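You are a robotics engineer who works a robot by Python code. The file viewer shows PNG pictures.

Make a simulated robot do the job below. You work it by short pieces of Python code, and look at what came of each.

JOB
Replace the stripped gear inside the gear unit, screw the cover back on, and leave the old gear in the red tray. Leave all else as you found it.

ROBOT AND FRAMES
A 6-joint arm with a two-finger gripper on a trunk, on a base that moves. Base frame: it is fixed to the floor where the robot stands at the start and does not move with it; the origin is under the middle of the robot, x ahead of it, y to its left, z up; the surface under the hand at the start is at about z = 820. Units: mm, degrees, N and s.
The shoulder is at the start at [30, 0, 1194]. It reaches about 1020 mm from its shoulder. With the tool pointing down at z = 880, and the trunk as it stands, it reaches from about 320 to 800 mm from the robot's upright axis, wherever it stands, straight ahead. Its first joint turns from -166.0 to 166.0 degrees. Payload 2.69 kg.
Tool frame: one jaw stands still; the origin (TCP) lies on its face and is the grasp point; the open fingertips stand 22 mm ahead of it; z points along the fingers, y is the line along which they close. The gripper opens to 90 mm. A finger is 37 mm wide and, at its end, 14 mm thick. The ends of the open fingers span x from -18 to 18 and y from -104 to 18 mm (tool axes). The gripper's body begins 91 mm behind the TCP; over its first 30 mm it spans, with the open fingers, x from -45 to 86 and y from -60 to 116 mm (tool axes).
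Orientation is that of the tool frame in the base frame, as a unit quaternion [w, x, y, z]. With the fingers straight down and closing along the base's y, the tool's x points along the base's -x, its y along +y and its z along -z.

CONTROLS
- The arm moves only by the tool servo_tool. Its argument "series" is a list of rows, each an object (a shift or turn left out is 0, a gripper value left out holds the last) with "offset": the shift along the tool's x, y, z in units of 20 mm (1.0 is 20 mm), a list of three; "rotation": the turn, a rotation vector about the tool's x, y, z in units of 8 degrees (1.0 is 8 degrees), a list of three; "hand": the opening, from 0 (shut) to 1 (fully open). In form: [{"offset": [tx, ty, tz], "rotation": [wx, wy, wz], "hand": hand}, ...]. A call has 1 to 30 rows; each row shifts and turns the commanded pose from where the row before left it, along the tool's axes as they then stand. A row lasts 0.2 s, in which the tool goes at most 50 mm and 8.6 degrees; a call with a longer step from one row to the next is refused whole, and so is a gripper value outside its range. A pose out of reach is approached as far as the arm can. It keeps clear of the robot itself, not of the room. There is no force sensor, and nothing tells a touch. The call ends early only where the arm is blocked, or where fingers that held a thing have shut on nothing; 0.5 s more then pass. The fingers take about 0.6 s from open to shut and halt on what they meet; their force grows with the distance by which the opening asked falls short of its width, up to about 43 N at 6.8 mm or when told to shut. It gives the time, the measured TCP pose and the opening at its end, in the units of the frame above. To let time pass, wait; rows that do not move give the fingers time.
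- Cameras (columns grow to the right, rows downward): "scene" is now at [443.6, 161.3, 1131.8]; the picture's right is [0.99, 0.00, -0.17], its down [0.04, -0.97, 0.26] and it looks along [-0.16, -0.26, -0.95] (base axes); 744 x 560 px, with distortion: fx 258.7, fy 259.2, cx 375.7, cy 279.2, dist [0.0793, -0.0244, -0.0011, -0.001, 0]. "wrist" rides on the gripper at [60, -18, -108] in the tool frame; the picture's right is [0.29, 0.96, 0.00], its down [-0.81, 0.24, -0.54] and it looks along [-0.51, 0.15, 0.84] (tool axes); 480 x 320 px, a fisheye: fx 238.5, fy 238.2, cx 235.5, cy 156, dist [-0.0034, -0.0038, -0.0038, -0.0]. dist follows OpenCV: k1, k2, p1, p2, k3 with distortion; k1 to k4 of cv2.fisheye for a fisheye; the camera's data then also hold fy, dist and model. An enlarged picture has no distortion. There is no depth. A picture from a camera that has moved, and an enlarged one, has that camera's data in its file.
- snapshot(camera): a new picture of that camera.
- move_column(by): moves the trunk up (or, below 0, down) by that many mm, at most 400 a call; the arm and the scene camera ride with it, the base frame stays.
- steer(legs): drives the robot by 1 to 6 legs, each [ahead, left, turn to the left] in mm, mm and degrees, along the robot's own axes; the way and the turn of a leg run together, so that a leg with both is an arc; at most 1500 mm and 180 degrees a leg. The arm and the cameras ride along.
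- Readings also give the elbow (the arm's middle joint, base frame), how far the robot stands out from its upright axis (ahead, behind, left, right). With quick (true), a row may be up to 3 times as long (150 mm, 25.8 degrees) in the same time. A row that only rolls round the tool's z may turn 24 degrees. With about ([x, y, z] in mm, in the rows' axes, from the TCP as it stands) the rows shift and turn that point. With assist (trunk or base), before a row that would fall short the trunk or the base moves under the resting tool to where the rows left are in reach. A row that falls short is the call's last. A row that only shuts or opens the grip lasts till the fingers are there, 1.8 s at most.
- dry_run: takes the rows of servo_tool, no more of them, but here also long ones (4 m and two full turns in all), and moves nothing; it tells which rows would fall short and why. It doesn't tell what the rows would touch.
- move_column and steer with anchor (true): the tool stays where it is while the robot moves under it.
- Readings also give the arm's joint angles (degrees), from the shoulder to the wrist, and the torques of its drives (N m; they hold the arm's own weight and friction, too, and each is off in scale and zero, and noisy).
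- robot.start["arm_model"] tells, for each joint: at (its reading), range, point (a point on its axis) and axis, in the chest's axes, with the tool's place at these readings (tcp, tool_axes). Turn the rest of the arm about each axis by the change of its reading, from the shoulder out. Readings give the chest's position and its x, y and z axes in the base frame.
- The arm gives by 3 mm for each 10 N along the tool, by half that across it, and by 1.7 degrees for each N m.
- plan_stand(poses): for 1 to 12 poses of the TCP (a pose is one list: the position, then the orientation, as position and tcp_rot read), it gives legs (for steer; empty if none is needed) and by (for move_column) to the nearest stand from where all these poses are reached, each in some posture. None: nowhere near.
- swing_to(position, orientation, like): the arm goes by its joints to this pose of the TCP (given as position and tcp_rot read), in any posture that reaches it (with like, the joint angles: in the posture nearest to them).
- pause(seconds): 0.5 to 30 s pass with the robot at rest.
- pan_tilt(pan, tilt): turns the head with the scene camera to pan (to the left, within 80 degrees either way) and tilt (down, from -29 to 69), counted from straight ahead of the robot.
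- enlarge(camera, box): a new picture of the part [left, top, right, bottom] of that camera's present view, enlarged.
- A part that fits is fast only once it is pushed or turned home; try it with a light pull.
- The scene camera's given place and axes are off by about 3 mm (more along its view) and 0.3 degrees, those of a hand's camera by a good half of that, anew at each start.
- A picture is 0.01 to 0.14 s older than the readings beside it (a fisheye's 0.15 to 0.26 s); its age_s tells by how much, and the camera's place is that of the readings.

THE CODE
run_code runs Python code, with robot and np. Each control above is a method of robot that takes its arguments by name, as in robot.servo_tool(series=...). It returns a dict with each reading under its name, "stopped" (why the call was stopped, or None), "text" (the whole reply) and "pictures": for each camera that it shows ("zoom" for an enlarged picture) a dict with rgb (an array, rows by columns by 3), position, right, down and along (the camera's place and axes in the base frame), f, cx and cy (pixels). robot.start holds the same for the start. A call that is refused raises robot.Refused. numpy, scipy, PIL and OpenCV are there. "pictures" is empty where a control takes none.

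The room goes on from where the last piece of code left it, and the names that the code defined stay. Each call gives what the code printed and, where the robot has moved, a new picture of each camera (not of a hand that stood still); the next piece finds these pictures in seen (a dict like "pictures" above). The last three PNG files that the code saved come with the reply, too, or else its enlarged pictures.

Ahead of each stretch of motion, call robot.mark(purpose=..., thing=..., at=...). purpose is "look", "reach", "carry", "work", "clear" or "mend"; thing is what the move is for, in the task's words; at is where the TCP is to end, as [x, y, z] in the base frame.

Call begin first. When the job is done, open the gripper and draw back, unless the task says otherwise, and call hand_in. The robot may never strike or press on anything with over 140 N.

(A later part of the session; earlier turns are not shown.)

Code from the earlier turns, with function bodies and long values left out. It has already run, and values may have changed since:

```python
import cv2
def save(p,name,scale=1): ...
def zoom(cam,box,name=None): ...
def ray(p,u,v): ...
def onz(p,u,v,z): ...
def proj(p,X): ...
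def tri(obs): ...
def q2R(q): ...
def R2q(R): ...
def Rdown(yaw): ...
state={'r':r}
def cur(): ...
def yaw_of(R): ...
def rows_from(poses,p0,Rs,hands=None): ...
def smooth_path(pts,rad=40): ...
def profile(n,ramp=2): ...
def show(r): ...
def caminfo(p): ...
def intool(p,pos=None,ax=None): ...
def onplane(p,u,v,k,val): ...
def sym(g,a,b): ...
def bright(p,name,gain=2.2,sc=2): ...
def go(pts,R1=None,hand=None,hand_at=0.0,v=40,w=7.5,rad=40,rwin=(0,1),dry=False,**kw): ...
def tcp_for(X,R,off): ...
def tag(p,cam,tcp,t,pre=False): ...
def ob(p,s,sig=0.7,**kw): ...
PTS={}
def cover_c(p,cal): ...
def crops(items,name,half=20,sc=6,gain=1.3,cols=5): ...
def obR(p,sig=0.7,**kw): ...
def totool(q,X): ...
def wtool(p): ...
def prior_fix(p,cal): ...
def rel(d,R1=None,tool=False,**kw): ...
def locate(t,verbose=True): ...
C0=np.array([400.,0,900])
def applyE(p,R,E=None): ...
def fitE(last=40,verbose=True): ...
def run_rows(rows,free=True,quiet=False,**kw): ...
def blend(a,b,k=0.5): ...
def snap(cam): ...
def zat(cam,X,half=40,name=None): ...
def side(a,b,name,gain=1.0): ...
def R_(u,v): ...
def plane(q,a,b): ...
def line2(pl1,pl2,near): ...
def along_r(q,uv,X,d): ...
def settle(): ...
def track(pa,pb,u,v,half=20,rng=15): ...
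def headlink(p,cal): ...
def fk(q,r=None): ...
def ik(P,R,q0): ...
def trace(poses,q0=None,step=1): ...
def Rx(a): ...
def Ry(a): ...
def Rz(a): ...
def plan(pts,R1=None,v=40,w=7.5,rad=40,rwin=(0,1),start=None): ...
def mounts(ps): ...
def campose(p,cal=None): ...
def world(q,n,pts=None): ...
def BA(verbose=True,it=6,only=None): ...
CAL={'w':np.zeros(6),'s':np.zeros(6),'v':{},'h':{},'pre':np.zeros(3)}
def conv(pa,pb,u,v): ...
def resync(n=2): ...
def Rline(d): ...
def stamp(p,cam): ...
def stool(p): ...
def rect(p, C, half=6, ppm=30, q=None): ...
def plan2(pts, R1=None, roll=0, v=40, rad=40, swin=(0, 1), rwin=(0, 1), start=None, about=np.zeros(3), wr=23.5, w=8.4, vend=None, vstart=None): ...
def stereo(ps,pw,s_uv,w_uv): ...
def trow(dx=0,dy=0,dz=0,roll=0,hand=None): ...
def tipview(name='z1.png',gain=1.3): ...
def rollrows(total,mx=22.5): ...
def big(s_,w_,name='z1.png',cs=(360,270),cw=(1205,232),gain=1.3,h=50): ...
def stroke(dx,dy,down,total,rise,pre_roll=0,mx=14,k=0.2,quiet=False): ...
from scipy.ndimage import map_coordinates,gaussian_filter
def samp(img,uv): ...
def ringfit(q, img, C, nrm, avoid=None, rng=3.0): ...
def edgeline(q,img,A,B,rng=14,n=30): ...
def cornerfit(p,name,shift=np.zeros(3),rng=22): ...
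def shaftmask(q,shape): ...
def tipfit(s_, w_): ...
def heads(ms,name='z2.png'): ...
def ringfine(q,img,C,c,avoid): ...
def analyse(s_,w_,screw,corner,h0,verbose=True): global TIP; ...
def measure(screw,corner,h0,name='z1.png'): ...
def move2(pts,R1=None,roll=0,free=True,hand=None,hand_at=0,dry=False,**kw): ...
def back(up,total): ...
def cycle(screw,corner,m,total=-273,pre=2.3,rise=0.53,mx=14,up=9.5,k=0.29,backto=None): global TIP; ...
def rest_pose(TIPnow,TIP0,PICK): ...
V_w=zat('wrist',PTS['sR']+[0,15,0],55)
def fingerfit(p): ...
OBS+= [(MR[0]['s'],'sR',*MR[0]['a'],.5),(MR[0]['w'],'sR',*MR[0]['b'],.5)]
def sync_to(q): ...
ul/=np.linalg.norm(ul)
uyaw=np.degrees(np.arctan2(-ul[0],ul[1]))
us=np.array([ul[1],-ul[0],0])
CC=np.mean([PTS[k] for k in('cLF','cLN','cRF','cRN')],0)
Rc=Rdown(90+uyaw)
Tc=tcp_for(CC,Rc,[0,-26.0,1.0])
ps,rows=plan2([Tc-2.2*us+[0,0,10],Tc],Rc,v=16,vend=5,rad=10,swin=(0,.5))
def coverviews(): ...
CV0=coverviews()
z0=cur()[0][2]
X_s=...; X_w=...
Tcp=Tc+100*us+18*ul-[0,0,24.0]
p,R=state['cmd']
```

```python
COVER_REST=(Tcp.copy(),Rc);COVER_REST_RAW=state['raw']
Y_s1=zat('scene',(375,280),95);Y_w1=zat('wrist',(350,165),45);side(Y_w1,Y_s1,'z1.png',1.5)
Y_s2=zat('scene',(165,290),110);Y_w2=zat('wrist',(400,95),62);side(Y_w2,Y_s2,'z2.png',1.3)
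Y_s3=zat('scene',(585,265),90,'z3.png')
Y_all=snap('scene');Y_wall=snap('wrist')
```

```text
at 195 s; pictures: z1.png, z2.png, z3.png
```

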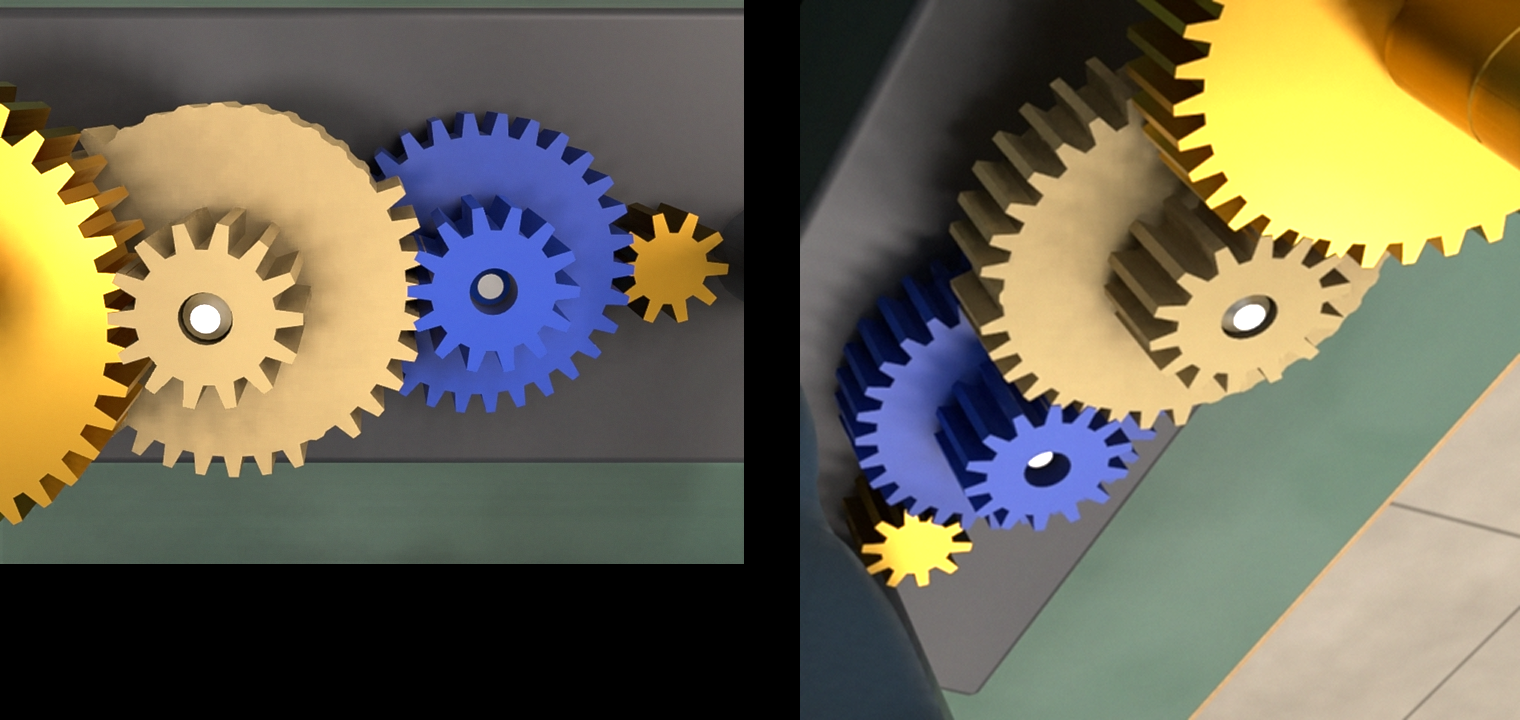

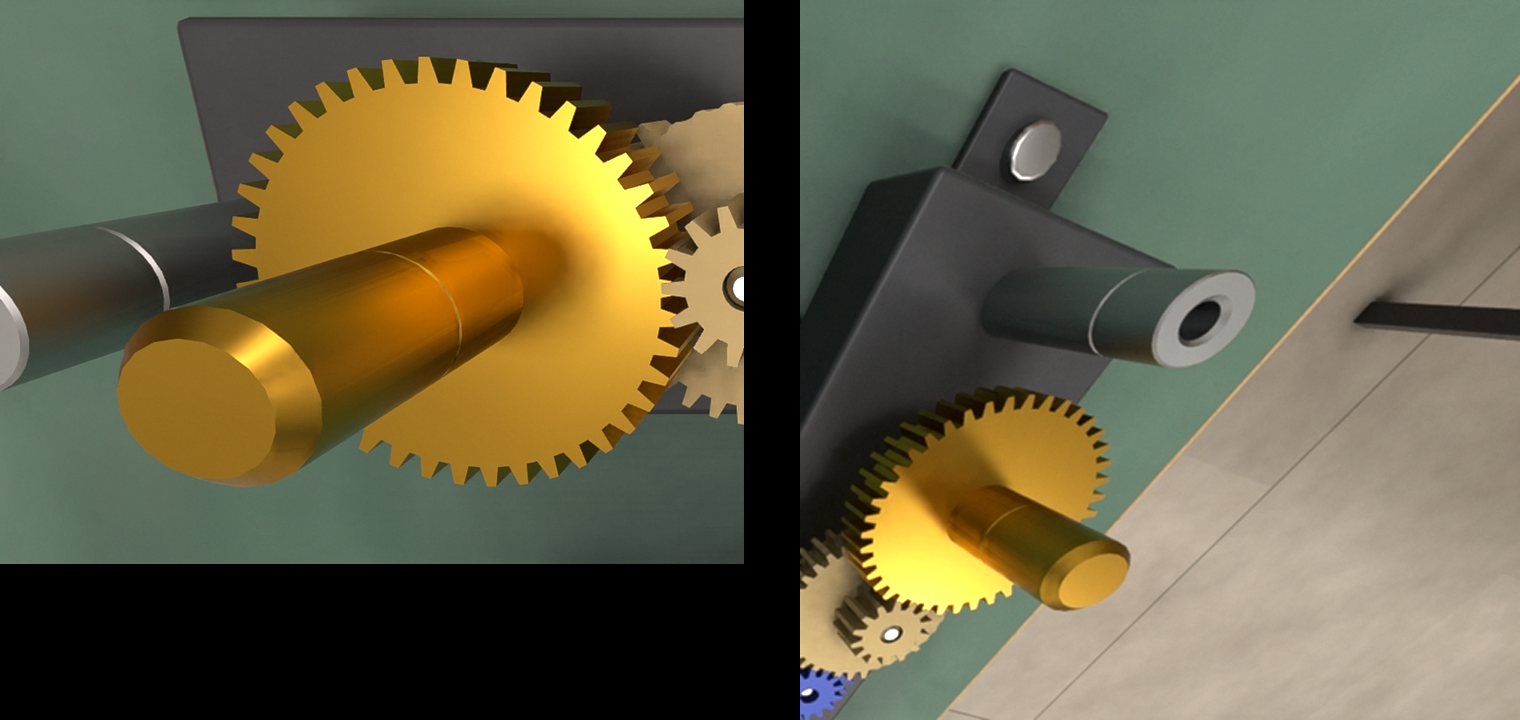

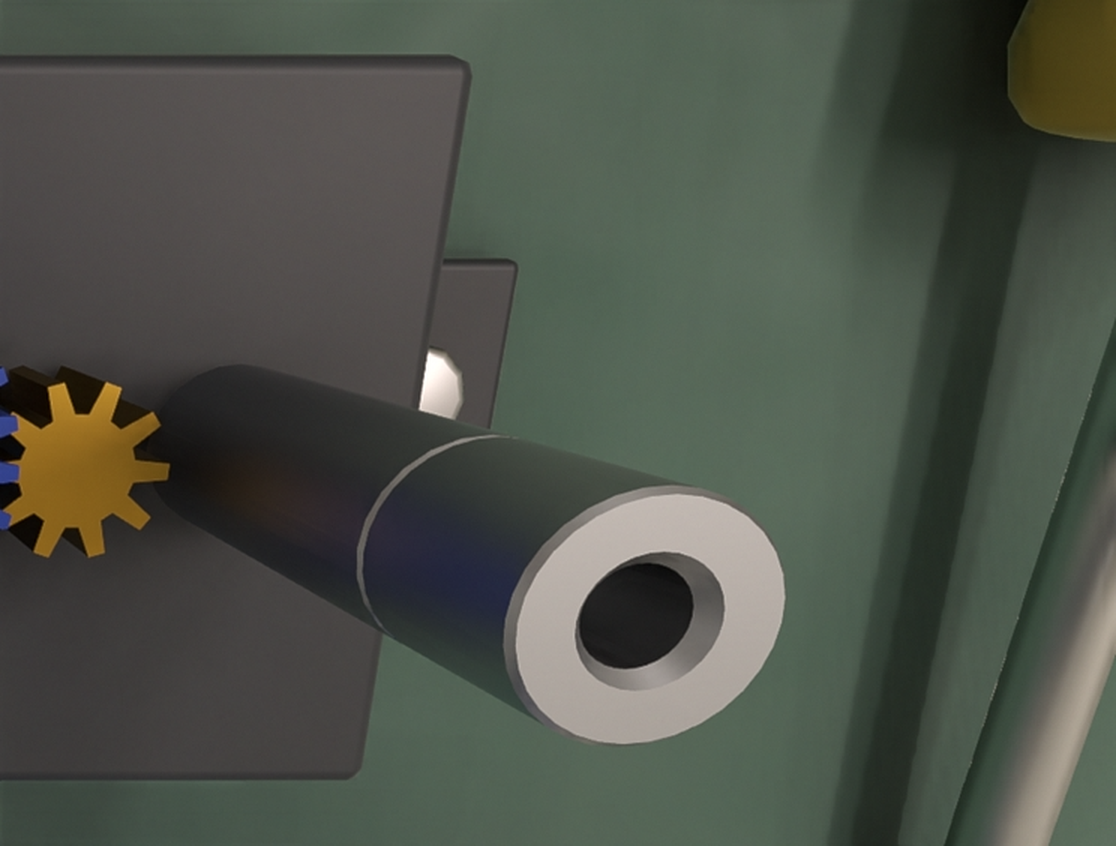

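```python
ob(Y_s1,1,pinM=(205.5,318.5),blueC=(493.5,291),pinB=(490.5,286));obR(Y_w1,pinM=(1249.5,316),blueC=(1047.5,468));obR(Y_w1,1.5,pinB=(1040,457));obR(Y_w2,pinM=(891,633.5));ob(X_s,1,1,pinM=(380,311),blueC=(466,290));obR(X_w,pinM=(1142,610))
ob(Y_s2,1,4,shaft=(197,409));obR(Y_w2,1.2,shaft=(1093,580))
ob(X_s,1,0.8,lb1=(502,166),lb2=(495,148),lb3=(246.5,166.5),lb4=(254.5,148.5))
BA(only=['sL','sR','pinM','pinB','blueC','shaft','lb1','lb3'])
def uc(X):
    d=np.array(X)-PTS['sR'];a=PTS['sL']-PTS['sR'];a[2]=0;a/=np.linalg.norm(a);return np.array([d@[a[1],-a[0],0],d@a,X[2]])
for n in('sL','pinM','pinB','blueC','shaft'): print(n,uc(PTS[n]))
for z in(882,883,884): print(z,uc(onz(campose(Y_w2),*R_(1205,318),z)),uc(onz(campose(Y_s3),650/1.5,620/1.5,z)))
def grid(im,C,half,ppm,circles=()):
    im=im.copy();c=int(half*ppm)
    for r_ in circles: cv2.circle(im,(c,c),int(r_*ppm),(255,0,0),1)
    cv2.drawMarker(im,(c,c),(255,0,0),cv2.MARKER_CROSS,10,1);return im
zt=PTS['pinM'][2]
def at(n,z): return np.r_[PTS[n][:2],z]
save(np.hstack([grid(rect(Y_s1,at('pinM',zt-8),21,12),0,21,12,(19,)),grid(rect(Y_w1,at('pinM',zt-8),21,12),0,21,12,(19,)),grid(rect(Y_s2,at('shaft',zt-1),25.2,10),0,25.2,10,(22,23))]),'z1.png')
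```

```text
chi2 149.71294782273682 n 175
w [-1.66  0.51 -0.73 -0.24 -0.15  0.12] [0.18 0.25 0.34 0.06 0.05 0.06]
s [ 0.94 -1.6   1.58  0.01 -0.02 -0.01] h [ 1.31 -1.24  0.02  0.11 -0.07  0.06]
blueC [392.24  86.61 863.44] [0.26 0.24 0.41]
lb1 [368.02 105.15 839.21] [0.4  0.27 0.42]
lb3 [354.95  25.77 839.45] [0.4  0.33 0.44]
pinB [392.23  86.61 861.66] [0.27 0.25 0.47]
pinM [388.19  61.88 872.35] [0.25 0.24 0.39]
sL [398.05 120.24 890.11] [0.22 0.21 0.36]
sR [378.33   1.58 890.11] [0.22 0.24 0.36]
shaft [383.87  35.15 897.3 ] [0.21 0.22 0.36]
view 184.5 [ 0.04  0.95 -0.5   0.17  0.01  0.02]
view 190.9 [ 0.74 -0.84  0.5  -0.09 -0.04  0.  ]
view 195.1 [-0.16 -0.03  0.04 -0.02  0.02  0.02]
big cLN 45.0 wrist [-1.64  3.76]
sL [ -0.   120.29 890.11]
pinM [ -0.16  61.11 872.35]
pinB [ -0.23  86.16 861.66]
blueC [ -0.21  86.16 863.44]
shaft [ -0.04  34.03 897.3 ]
882 [ -0.97  -0.55 882.  ] [  0.09 121.2  882.  ]
883 [  0.06  -0.32 883.  ] [ -0.27 120.3  883.  ]
884 [  1.08  -0.09 884.  ] [ -0.63 119.41 884.  ]
at 195 s; pictures: z1.png
```

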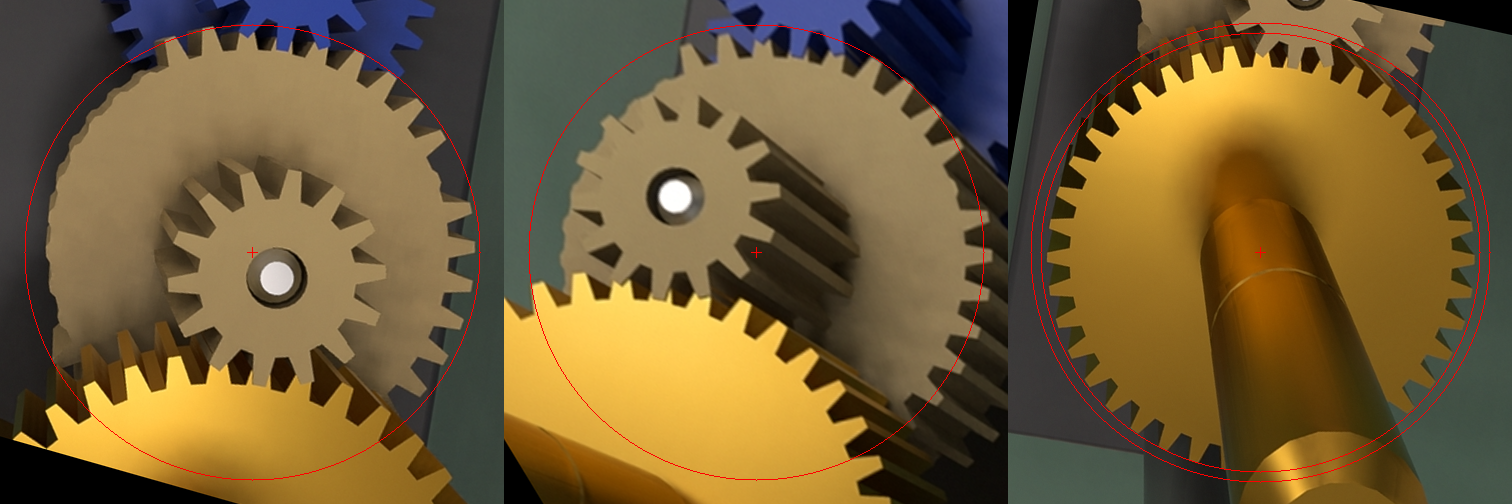

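```python
sync_to(campose(Y_w1))
OUTC=PTS['shaft'].copy()
To=tcp_for(np.r_[OUTC[:2],874.8],Rc,[0,-8.3,21.6]);p,R=state['cmd']
robot.mark(purpose='reach',thing='brass output gear',at=To.tolist())
r=move2([p+[0,0,85],np.r_[To[:2],945],To],Rc,v=30,rad=[35,22],vend=5,vstart=14,hand=21,hand_at=.35);show(settle())
Z_s=zat('scene',(400,410),75);Z_w=zat('wrist',(222,112),62);side(Z_w,Z_s,'z1.png',1.4)
```

```text
t 197.6 pos [375.3, 36.9, 896.7] ypr [80.59  0.   -0.  ] gap 20.8 stop None
  q [-40.7, 41.4, 0.0, 117.3, 0.2, 20.9, -40.4] tau [0.75, -23.86, 0.15, -4.36, 0.03, -0.27, 0.13]
  cmd [375.68  36.52 896.4 ] [80.56  0.   -0.  ] meas-cmd [-0.38  0.38  0.3 ] [ 0.   -0.    0.04]
t 198.1 pos [375.4, 36.7, 896.6] ypr [80.59 -0.09  0.07] gap 20.8 stop None
  q [-40.7, 41.4, 0.0, 117.4, 0.2, 20.9, -40.5] tau [1.07, -24.85, -0.12, -5.15, -0.13, -0.14, 0.23]
at 198 s; pictures: scene, wrist, z1.png
```

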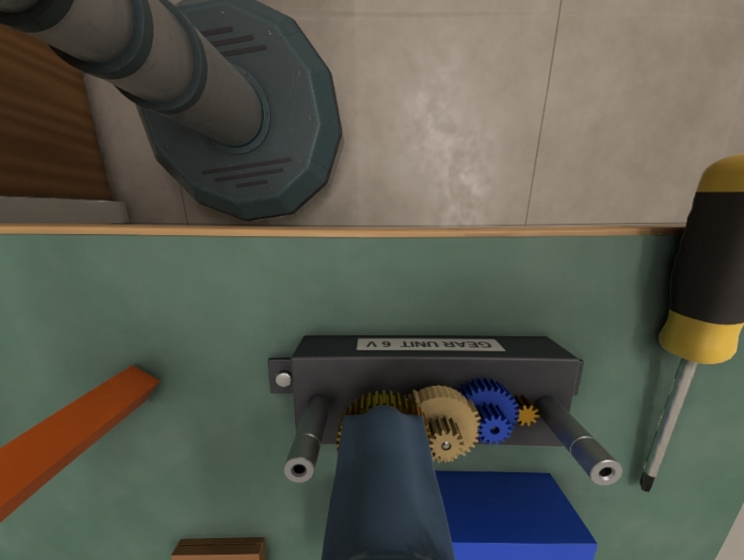

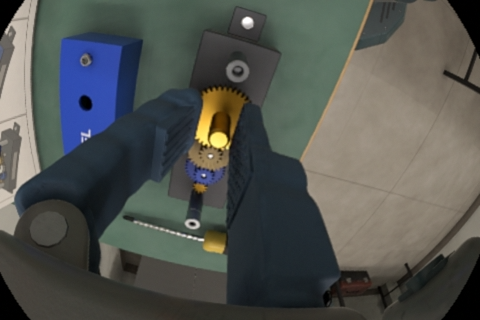

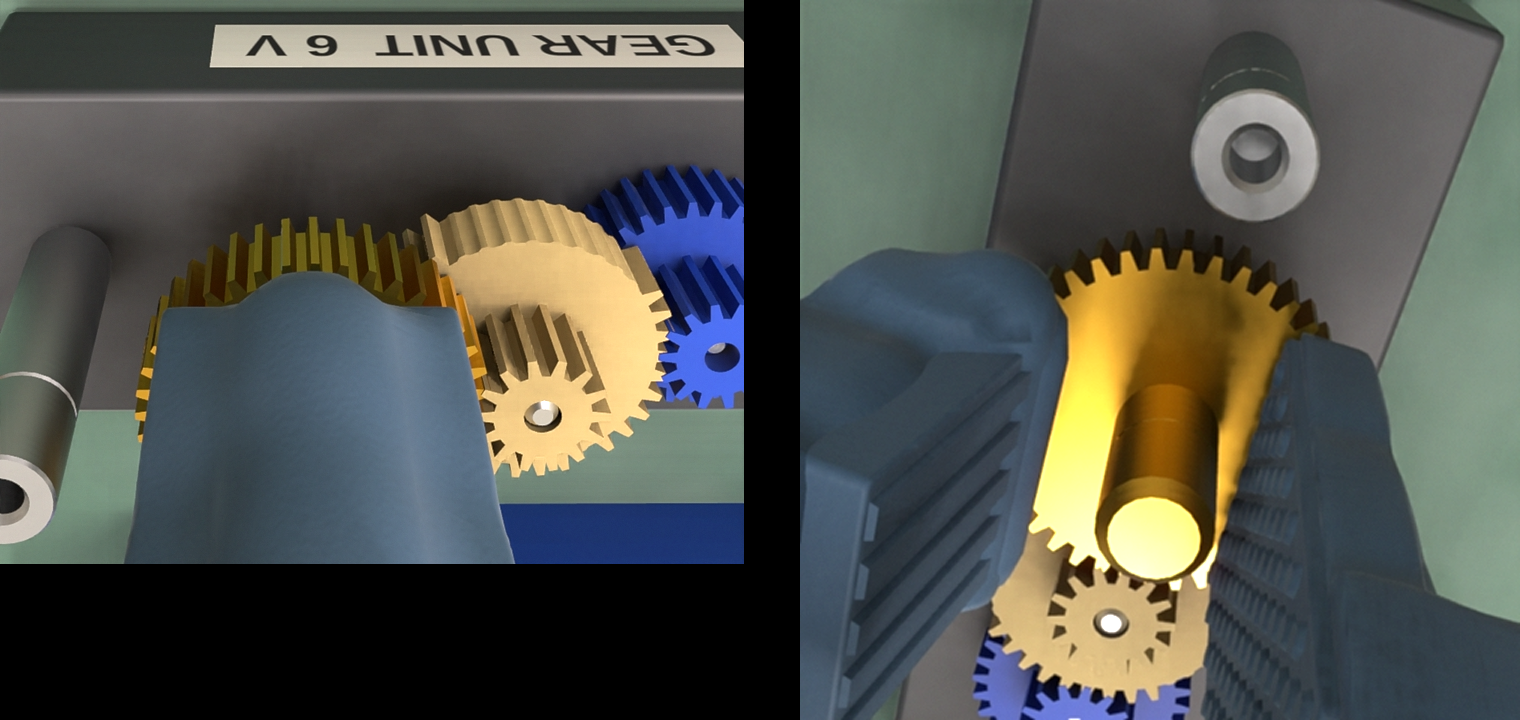

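```python
def circ(p,C,r0,c=None,rng=.6,q=None,arc=None):
    q=q or campose(p);img=p['rgb'];a=np.linspace(0,2*np.pi,90,endpoint=False) if arc is None else np.radians(np.linspace(*arc,60));u=np.stack([np.cos(a),np.sin(a),0*a],1)
    C=np.array(C,float)
    if c is not None: C=onz(q,*c,C[2])
    g=[gaussian_filter(img[...,k].astype(float),0.8) for k in range(3)];dr=0
    for it in range(4):
        rs=np.arange(-rng,rng,.02)+r0+dr
        uv=proj(q,(C+u[:,None]*rs[None,:,None]).reshape(-1,3)).reshape(len(a),len(rs),2)
        M=np.sqrt(sum(np.gradient(gaussian_filter(samp(x,uv),(0,2)),axis=1)**2 for x in g));j=M.argmax(1);ok=(j>0)&(j<len(rs)-1)&(uv[:,0].min(1)>2)&(uv[:,0,0]<img.shape[1]-2)&(uv[:,0,1]<img.shape[0]-2)
        A=np.c_[u[ok,:2],np.ones(ok.sum())];b=rs[j[ok]]-r0;wt=np.ones(len(b))
        for k in range(6):
            x=np.linalg.lstsq(A*wt[:,None],b*wt,rcond=None)[0];wt=1/np.sqrt(1+((A@x-b)/.05)**2)
        C=C+[x[0],x[1],0];dr=x[2];rng=max(.3,rng*.7)
    return proj(q,C),round(r0+dr,2),round(float(np.mean(np.abs(A@x-b)<.1)*ok.mean()),2)
Z_s2=zat('scene',(300,468),40);Z_s3=zat('scene',(605,470),40);Z_w2=zat('wrist',(193,222),27)
items=[]
for p,n,c,z,r0 in[(Z_w,'postR',R_(1255,157),883,3.1),(Z_s2,'postR',(366,283),883,3.1),(Z_s3,'postL',None,883,3.1),(Z_w2,'postL',None,883,3.1),(Y_s3,'postL',(650/1.5,620/1.5),883,3.1),(Y_w2,'postR',R_(1205,318),883,3.1),(Z_w,'pinM',R_(1111,623),872.3,1.25),(Z_w,'shaft',R_(1154,538),897.3,4.1),(Z_s,'blueC',(722,357),863.4,2.2),(Z_s,'pinM',(542,417),872.3,1.25)]:
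    C=at({'postR':'sR','postL':'sL'}.get(n,n),z)
    if p is Z_s2: c=None
    uv,rr,fr=circ(p,C,r0,c,rng=1.0 if c is None else .5);print(n,p['cam'],uv,rr,fr);items.append((p,n,*uv))
crops(items,'z1.png',half=60,sc=2)
```

```text
postR wrist [303.19 105.48] 3.18 0.99
postR scene [363.46 303.19] 3.19 0.98
postL scene [375.93 294.71] 2.36 0.72
postL wrist [246.66 246.29] 3.15 1.0
postL scene [432.7  414.44] 3.17 1.0
postR wrist [269.62 213.96] 3.15 0.88
pinM wrist [206.89 415.33] 1.26 0.97
shaft wrist [235.48 358.86] 4.53 1.0
blueC scene [721.8  357.03] 2.24 0.99
pinM scene [542.57 416.75] 1.23 0.9
at 198 s; pictures: z1.png
```

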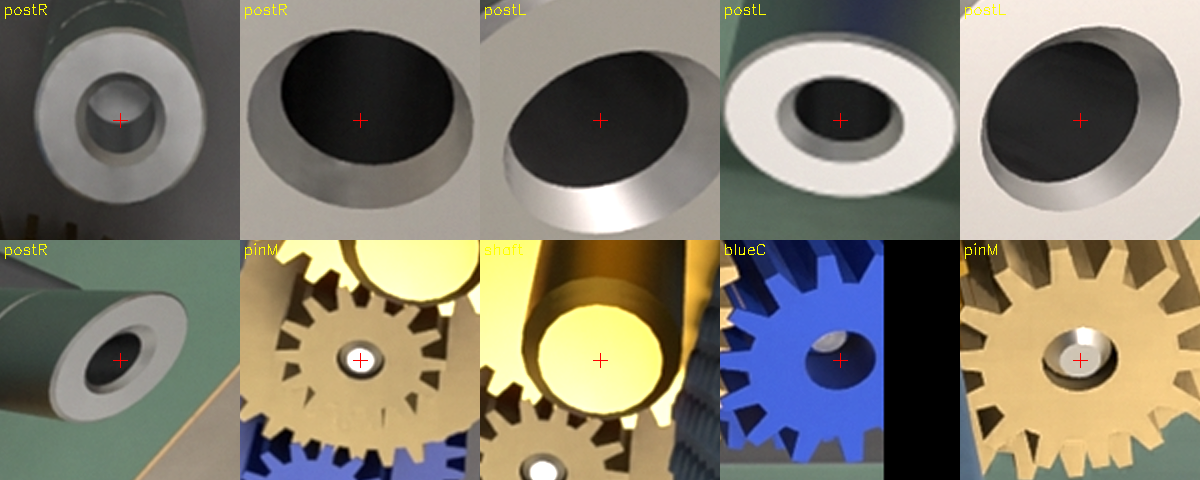

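```python
uv,rr,fr=circ(Z_s3,at('sL',883),3.17,(386,306),rng=.35);print(uv,rr,fr);items[2]=(Z_s3,'postL',*uv)
for p,n,u,v in items: OBS.append((p,n,u,v,max(0.7,p['f']/1500)))
ob(Z_s,1,lb3=(209.5,67.5),lb4=(216,24.5))
BA(only=['postL','postR','pinM','blueC','shaft'])
q=campose(Z_w);print('shaft in tool',totool(q,onz(q,235.48,358.86,897.3)),totool(q,PTS['shaft']))
print(circ(Z_w,at('shaft',895.8),6,rng=.5,arc=(20,160)))
```

```text
[385.82 305.73] 3.18 0.94
chi2 154.67742253994075 n 193
w [-1.68  0.5  -0.69 -0.24 -0.15  0.12] [0.17 0.24 0.34 0.06 0.05 0.06]
s [ 0.94 -1.6   1.57  0.01 -0.02 -0.01] h [ 1.33 -1.32  0.04  0.11 -0.08  0.06]
blueC [392.4   86.65 863.53] [0.22 0.21 0.39]
pinM [388.31  61.95 872.42] [0.21 0.2  0.37]
postL [398.12 120.38 882.9 ] [0.25 0.25 0.41]
postR [378.24   1.73 883.18] [0.23 0.24 0.38]
shaft [383.89  35.29 897.38] [0.2  0.2  0.35]
view 190.9 [ 0.81 -0.78  0.52 -0.09 -0.02 -0.02]
view 195.1 [-0.08 -0.04  0.09 -0.04  0.01 -0.05]
view 198.1 [-0.19 -0.67 -0.22  0.03 -0.02  0.09]
big cLN 45.0 wrist [-1.68  3.66]
shaft in tool [-0.75 -8.66 -0.91] [-0.67 -8.68 -0.99]
(array([236.54, 347.72]), np.float64(6.39), 0.4)
at 198 s; pictures: none, as the robot has not moved
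```

```python
robot.mark(purpose='reach',thing='brass output gear',at=(state['cmd'][0]+2.85*us).tolist())
r=run_rows([trow(-0.7,-2.85,0,hand=15),trow(),{'hand':0.0}],free=False);show(settle())
Z1_s=zat('scene',(400,410),75);Z1_w=zat('wrist',(222,112),62);side(Z1_w,Z1_s,'z1.png',1.4)
```

```text
t 199.1 pos [378.4, 36.9, 896.3] ypr [80.76 -0.32 -0.03] gap 10.7 stop None
  q [-40.6, 41.7, 0.0, 116.8, -0.6, 21.2, -39.8] tau [2.72, -24.39, -0.44, -6.5, -0.24, -0.56, 0.13]
  cmd [378.61  36.74 896.4 ] [80.56  0.   -0.  ] meas-cmd [-0.21  0.16 -0.1 ] [-0.03 -0.32  0.2 ]
t 199.6 pos [378.4, 36.9, 896.3] ypr [80.76 -0.16 -0.01] gap 10.7 stop None
  q [-40.6, 41.7, 0.0, 116.8, -0.5, 21.2, -39.9] tau [2.31, -24.21, 0.05, -6.2, -0.19, -0.68, 0.13]
at 200 s; pictures: scene, wrist, z1.png
```

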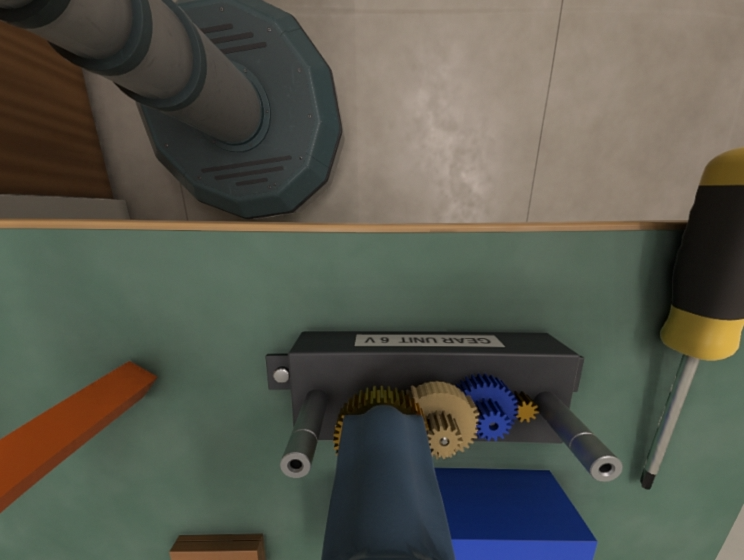

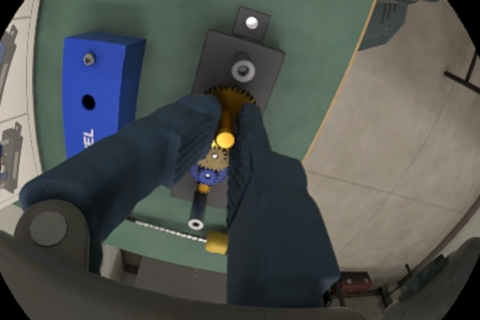

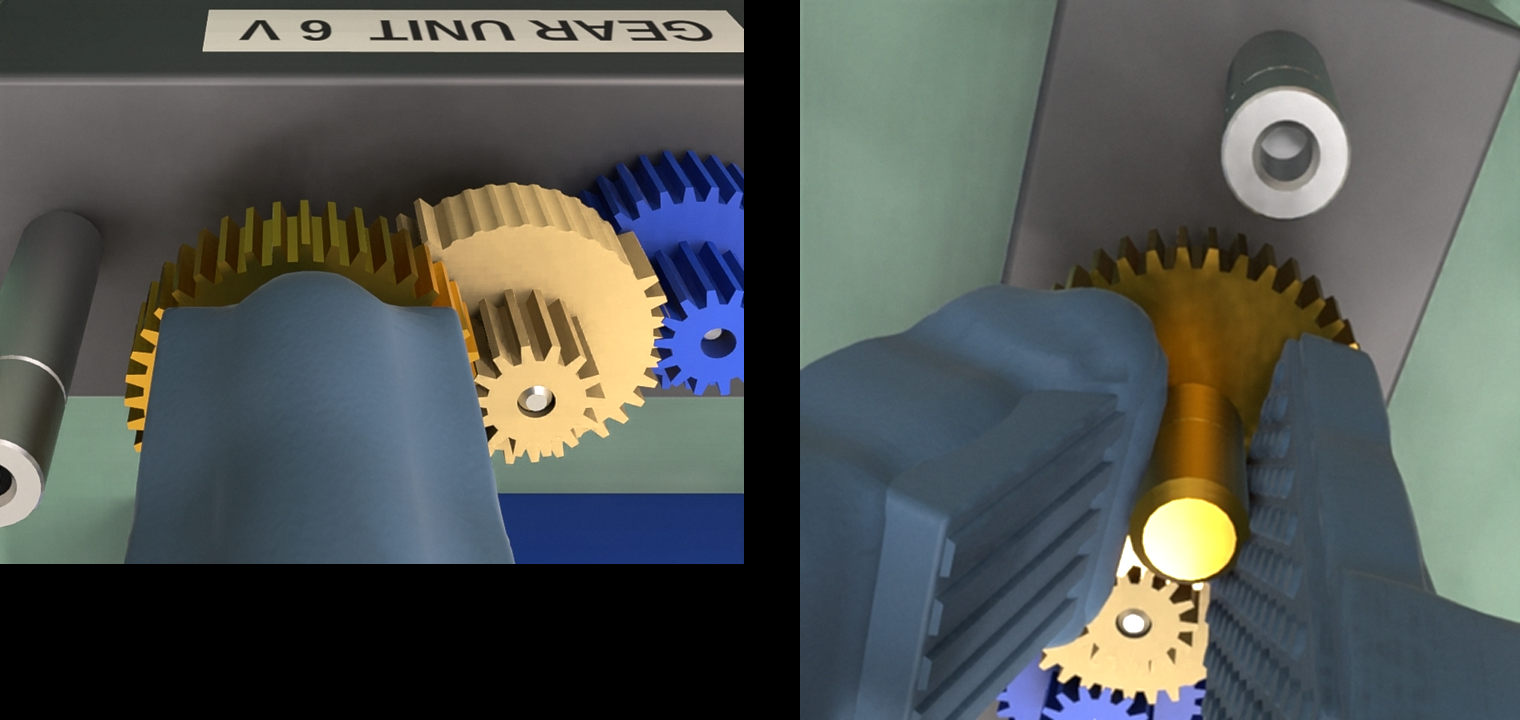

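```python
p,R=state['cmd'];OUT_HOME=(p.copy(),R)
Top=tcp_for([441,-56,0],Rc,[0,-5.7,0]);Top[2]=p[2]-(864.9-822.1)
robot.mark(purpose='carry',thing='brass output gear',at=Top.tolist())
ps,rows=plan2([p+0.3*us+[0,0,52],Top+[0,0,90],Top+[0,0,7]],Rc,v=26,rad=[20,35],vend=6,vstart=3)
r=run_rows(rows);show(settle())
Z2_s=zat('scene',(400,410),75);Z2_w=zat('wrist',(222,112),62);side(Z2_w,Z2_s,'z1.png',1.4)
```

```text
t 202.7 pos [436.3, -55.1, 861.0] ypr [80.67 -0.4  -0.11] gap 10.5 stop None
  q [-27.6, 46.0, 0.0, 116.7, -0.8, 16.8, -52.6] tau [1.83, -25.28, -0.29, -3.83, -0.16, -0.32, 0.13]
  cmd [435.38 -55.06 860.6 ] [80.56  0.   -0.  ] meas-cmd [ 0.92 -0.04  0.4 ] [-0.11 -0.4   0.11]
t 203.2 pos [436.6, -55.3, 861.3] ypr [80.67 -0.4  -0.11] gap 10.9 stop None
  q [-27.5, 46.0, 0.0, 116.6, -0.8, 16.8, -52.7] tau [0.97, -26.15, -0.83, -4.45, -0.11, -0.23, 0.24]
at 203 s; pictures: scene, wrist, z1.png
```

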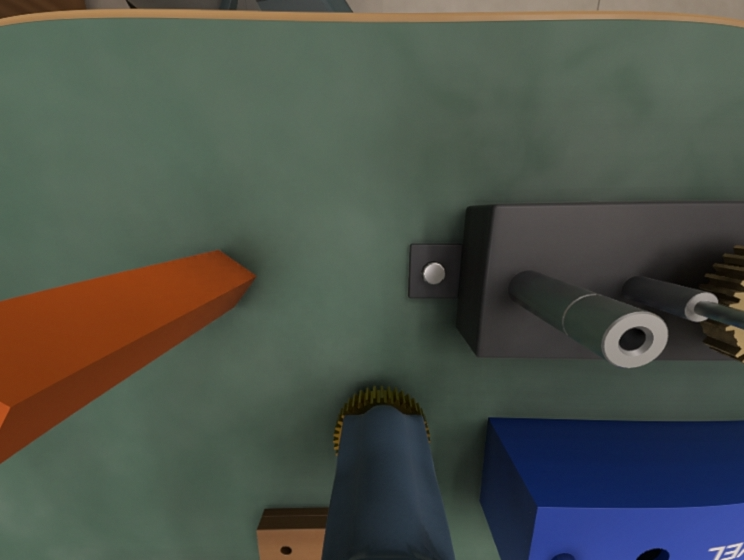

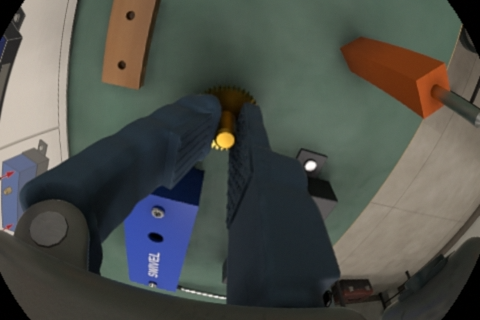

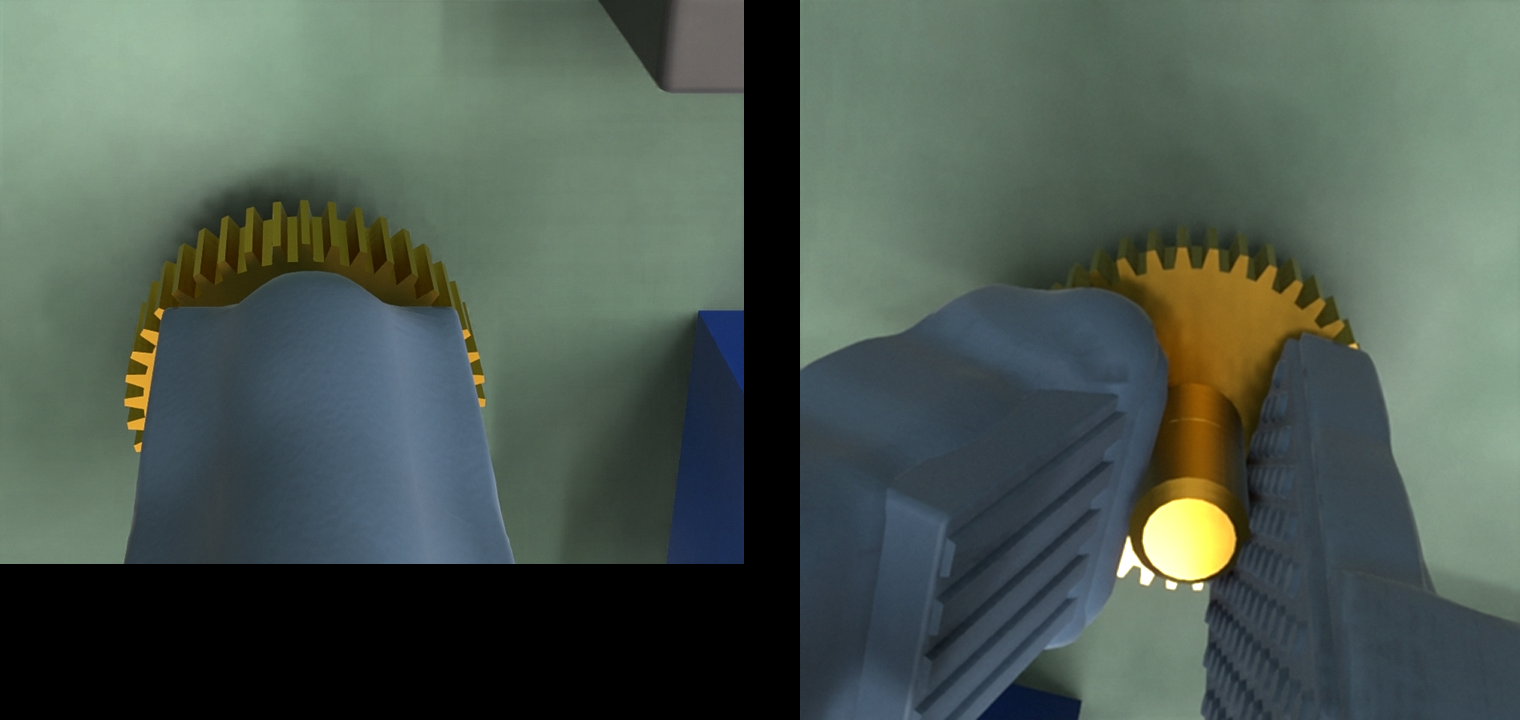

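```python
Z2_s2=zat('scene',(680,310),60);Z2_all=snap('scene')
robot.mark(purpose='carry',thing='brass output gear',at=Top.tolist())
r=run_rows([trow(dz=3.5),trow(dz=2.5),trow(dz=1.6),trow(),{'hand':12/90},trow(dy=2.8,hand=24)],free=False);show(settle())
OUT_REST=(state['cmd'][0].copy(),state['cmd'][1]);Z3_w=zat('wrist',(222,112),62);Z3_s=zat('scene',(400,410),75);side(Z3_w,Z3_s,'z2.png',1.4)
Tm=tcp_for(at('pinM',866.0),Rc,[0,-10.6,21.6]);p,R=state['cmd']
robot.mark(purpose='reach',thing='stripped gear',at=Tm.tolist())
r=move2([p+[0,0,85],np.r_[Tm[:2],935],Tm],Rc,v=30,rad=[35,22],vend=5,vstart=12);show(settle())
Z4_s=zat('scene',(400,410),75);Z4_w=zat('wrist',(222,112),62);side(Z4_w,Z4_s,'z1.png',1.4)
```

```text
t 204.9 pos [434.0, -54.6, 854.1] ypr [80.67 -0.4  -0.11] gap 25.0 stop None
  q [-27.7, 46.9, 0.0, 116.7, -1.0, 16.0, -52.3] tau [1.44, -24.19, -0.85, -4.57, 0.06, -0.21, 0.17]
  cmd [432.62 -54.61 853.  ] [80.56  0.   -0.  ] meas-cmd [1.38 0.01 1.1 ] [-0.11 -0.4   0.11]
t 205.4 pos [433.7, -54.6, 853.7] ypr [80.67 -0.4  -0.11] gap 25.0 stop None
  q [-27.7, 46.9, 0.0, 116.7, -0.9, 16.0, -52.3] tau [1.18, -25.33, -1.05, -4.09, 0.03, -0.09, 0.14]
t 208.2 pos [377.9, 64.3, 888.5] ypr [80.67 -0.32 -0.03] gap 24.6 stop None
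  q [-43.1, 43.8, 0.0, 113.5, -0.8, 22.4, -37.1] tau [0.86, -25.22, -0.55, -4.89, -0.08, -0.28, 0.29]
  cmd [377.86  63.69 887.6 ] [80.56  0.   -0.  ] meas-cmd [0.04 0.61 0.9 ] [-0.03 -0.32  0.11]
t 208.7 pos [377.6, 64.3, 888.1] ypr [80.67 -0.31 -0.19] gap 24.9 stop None
  q [-43.1, 43.8, 0.0, 113.5, -0.8, 22.3, -37.0] tau [0.66, -24.98, -0.37, -5.09, -0.12, -0.23, 0.25]
at 209 s; pictures: scene, wrist, z2.png, z1.png
```

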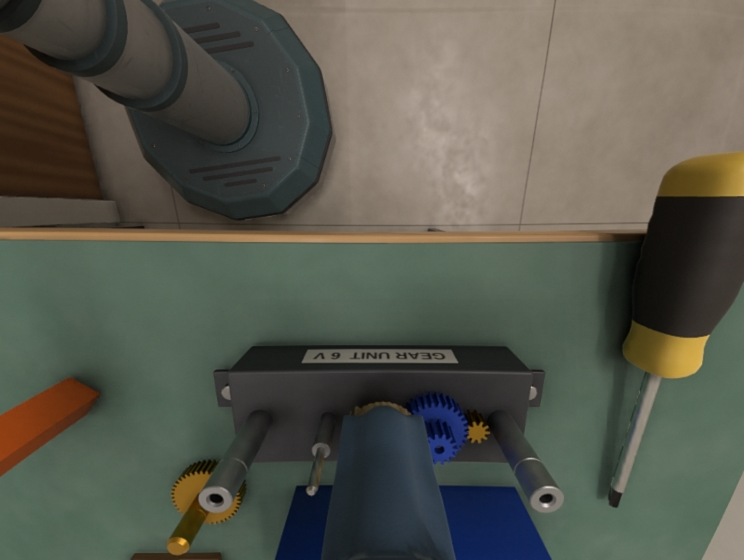

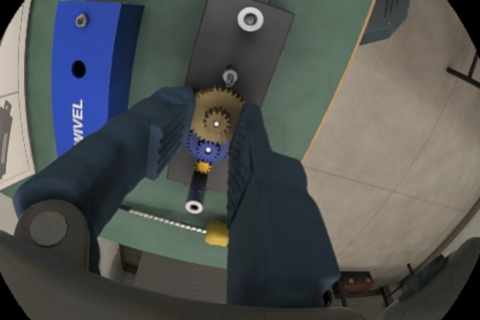

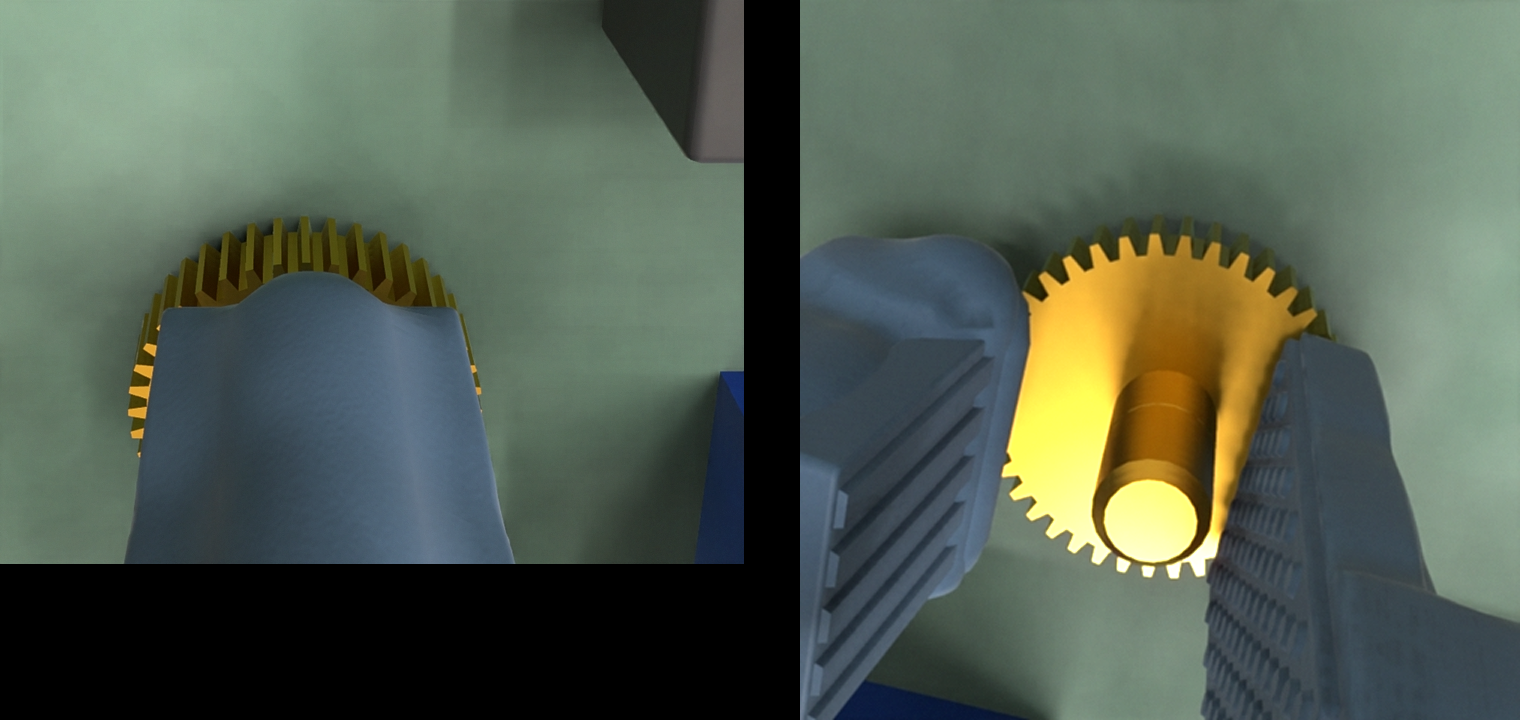

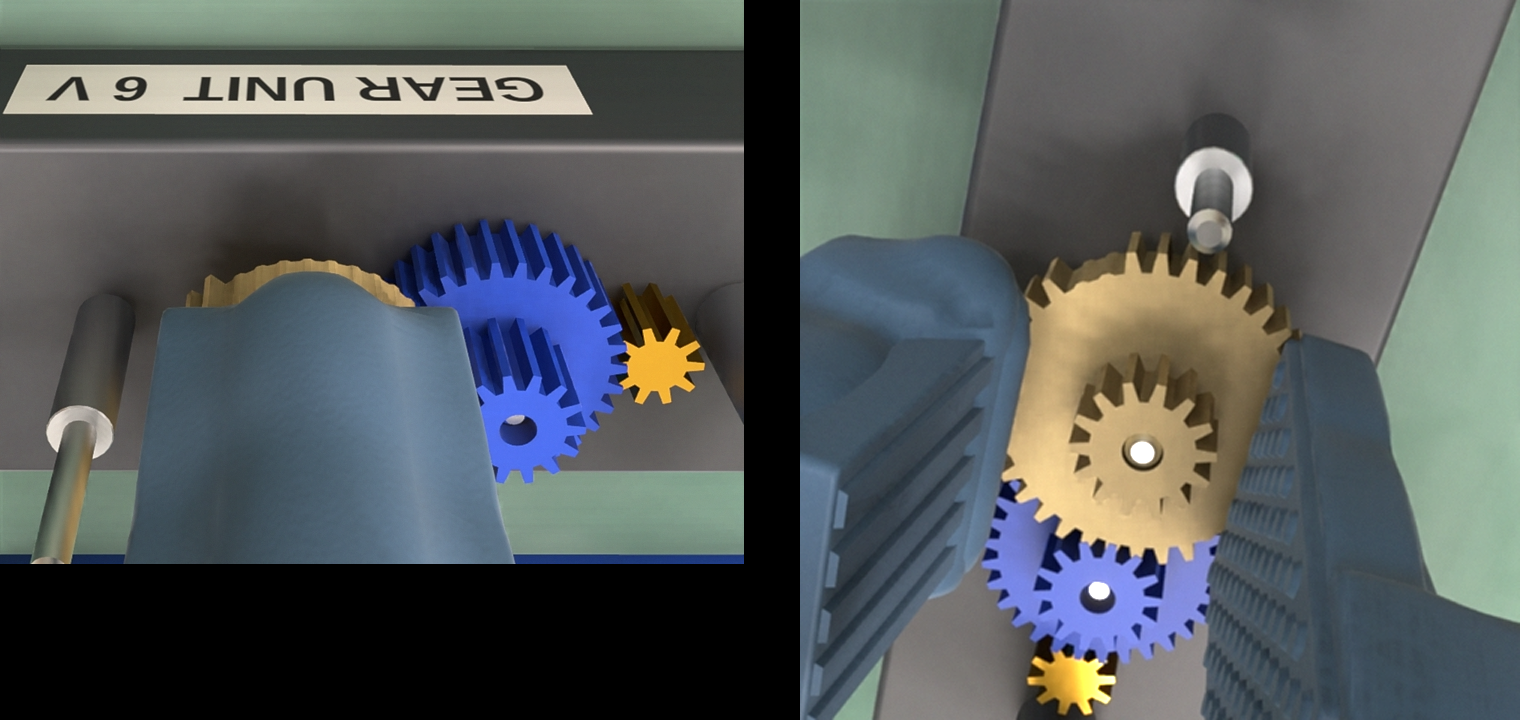

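```python
Z4_s2=zat('scene',(315,470),40)
pinO,e_=tri([(campose(Z4_w),*R_(1209,235)),(campose(snap('scene')),311.5,491.5)]);print(pinO,e_)
PTS['pinO']=pinO;PTS['shO']=tri([(campose(Z4_w),*R_(1213.5,187)),(campose(Z4_s),80,432)])[0]
RAD=dict(postR=3.18,postL=3.18,pinM=1.25,pinO=1.25,blueC=2.23,shO=4.0)
def locate(obs,verbose=True):
    t=obs[0][0]['t']
    def res(x):
        cal=dict(CAL);cal['v']={t:x}
        return np.concatenate([(proj(campose(o[0],cal),PTS[o[1]])-[o[2],o[3]])/max(.7,o[0]['f']/1500) for o in obs]+[x/[.9,.9,.9,.12,.12,.12]])
    x=np.zeros(6)
    for k in range(6):
        f=res(x);J=np.array([(res(x+e*1e-4)-f)/1e-4 for e in np.eye(6)]).T;wt=np.ones(len(f)) if k==0 else (1+(f/2)**2)**-.5;x=x+np.linalg.lstsq(J*wt[:,None],-f*wt,rcond=None)[0]
    CAL['v'][t]=x;f=res(x)
    if verbose: print('locate',x,'res',[(o[1],o[0]['cam'][0],round(float(np.hypot(*f[2*i:2*i+2])),1)) for i,o in enumerate(obs)])
    return campose(obs[0][0])
def coarse(p,C,radii,rng=2.0):
    # centre that puts the most edge strength on all the given circles
    q=campose(p);g=[gaussian_filter(p['rgb'][...,k].astype(float),1.0) for k in range(3)];a=np.linspace(0,2*np.pi,48,endpoint=False);u=np.stack([np.cos(a),np.sin(a),0*a],1);c0=proj(q,C)
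    d=np.arange(-rng,rng+.01,.1);G=np.array([[i,j,0] for i in d for j in d]);cs=proj(q,C+G);sc=0
    for r_ in radii:
        oi,oo=proj(q,C+(r_-.15)*u)-c0,proj(q,C+(r_+.15)*u)-c0
        sc=sc+np.sqrt(sum((samp(x,cs[:,None]+oi)-samp(x,cs[:,None]+oo))**2 for x in g)).clip(0,25).mean(1)
    return cs[sc.argmax()]
def find(feats,show_=None):
    out=[]
    for cam,n in feats:
        p=zat(cam,PTS[n],45 if cam=='scene' else 27)
        c=coarse(p,PTS[n],[3.18,6.35] if n.startswith('post') else [RAD[n]]);uv,rr,fr=circ(p,PTS[n],RAD[n],c,rng=.3)
        if fr>.6 and abs(rr-RAD[n])<.15: out.append((p,n,*uv))
        else: print('miss',cam,n,rr,fr)
    if show_: crops(out,show_,half=60,sc=2,cols=6)
    return out
it=find([('scene','postR'),('scene','postL'),('scene','blueC'),('scene','pinO'),('scene','shO'),('wrist','postR'),('wrist','postL'),('wrist','pinM'),('wrist','blueC'),('wrist','pinO'),('wrist','shO')],'z1.png')
```

```text
[384.13  35.85 881.06] [0.03536798070159362, 0.03536798070158094]
at 209 s; pictures: z1.png
```

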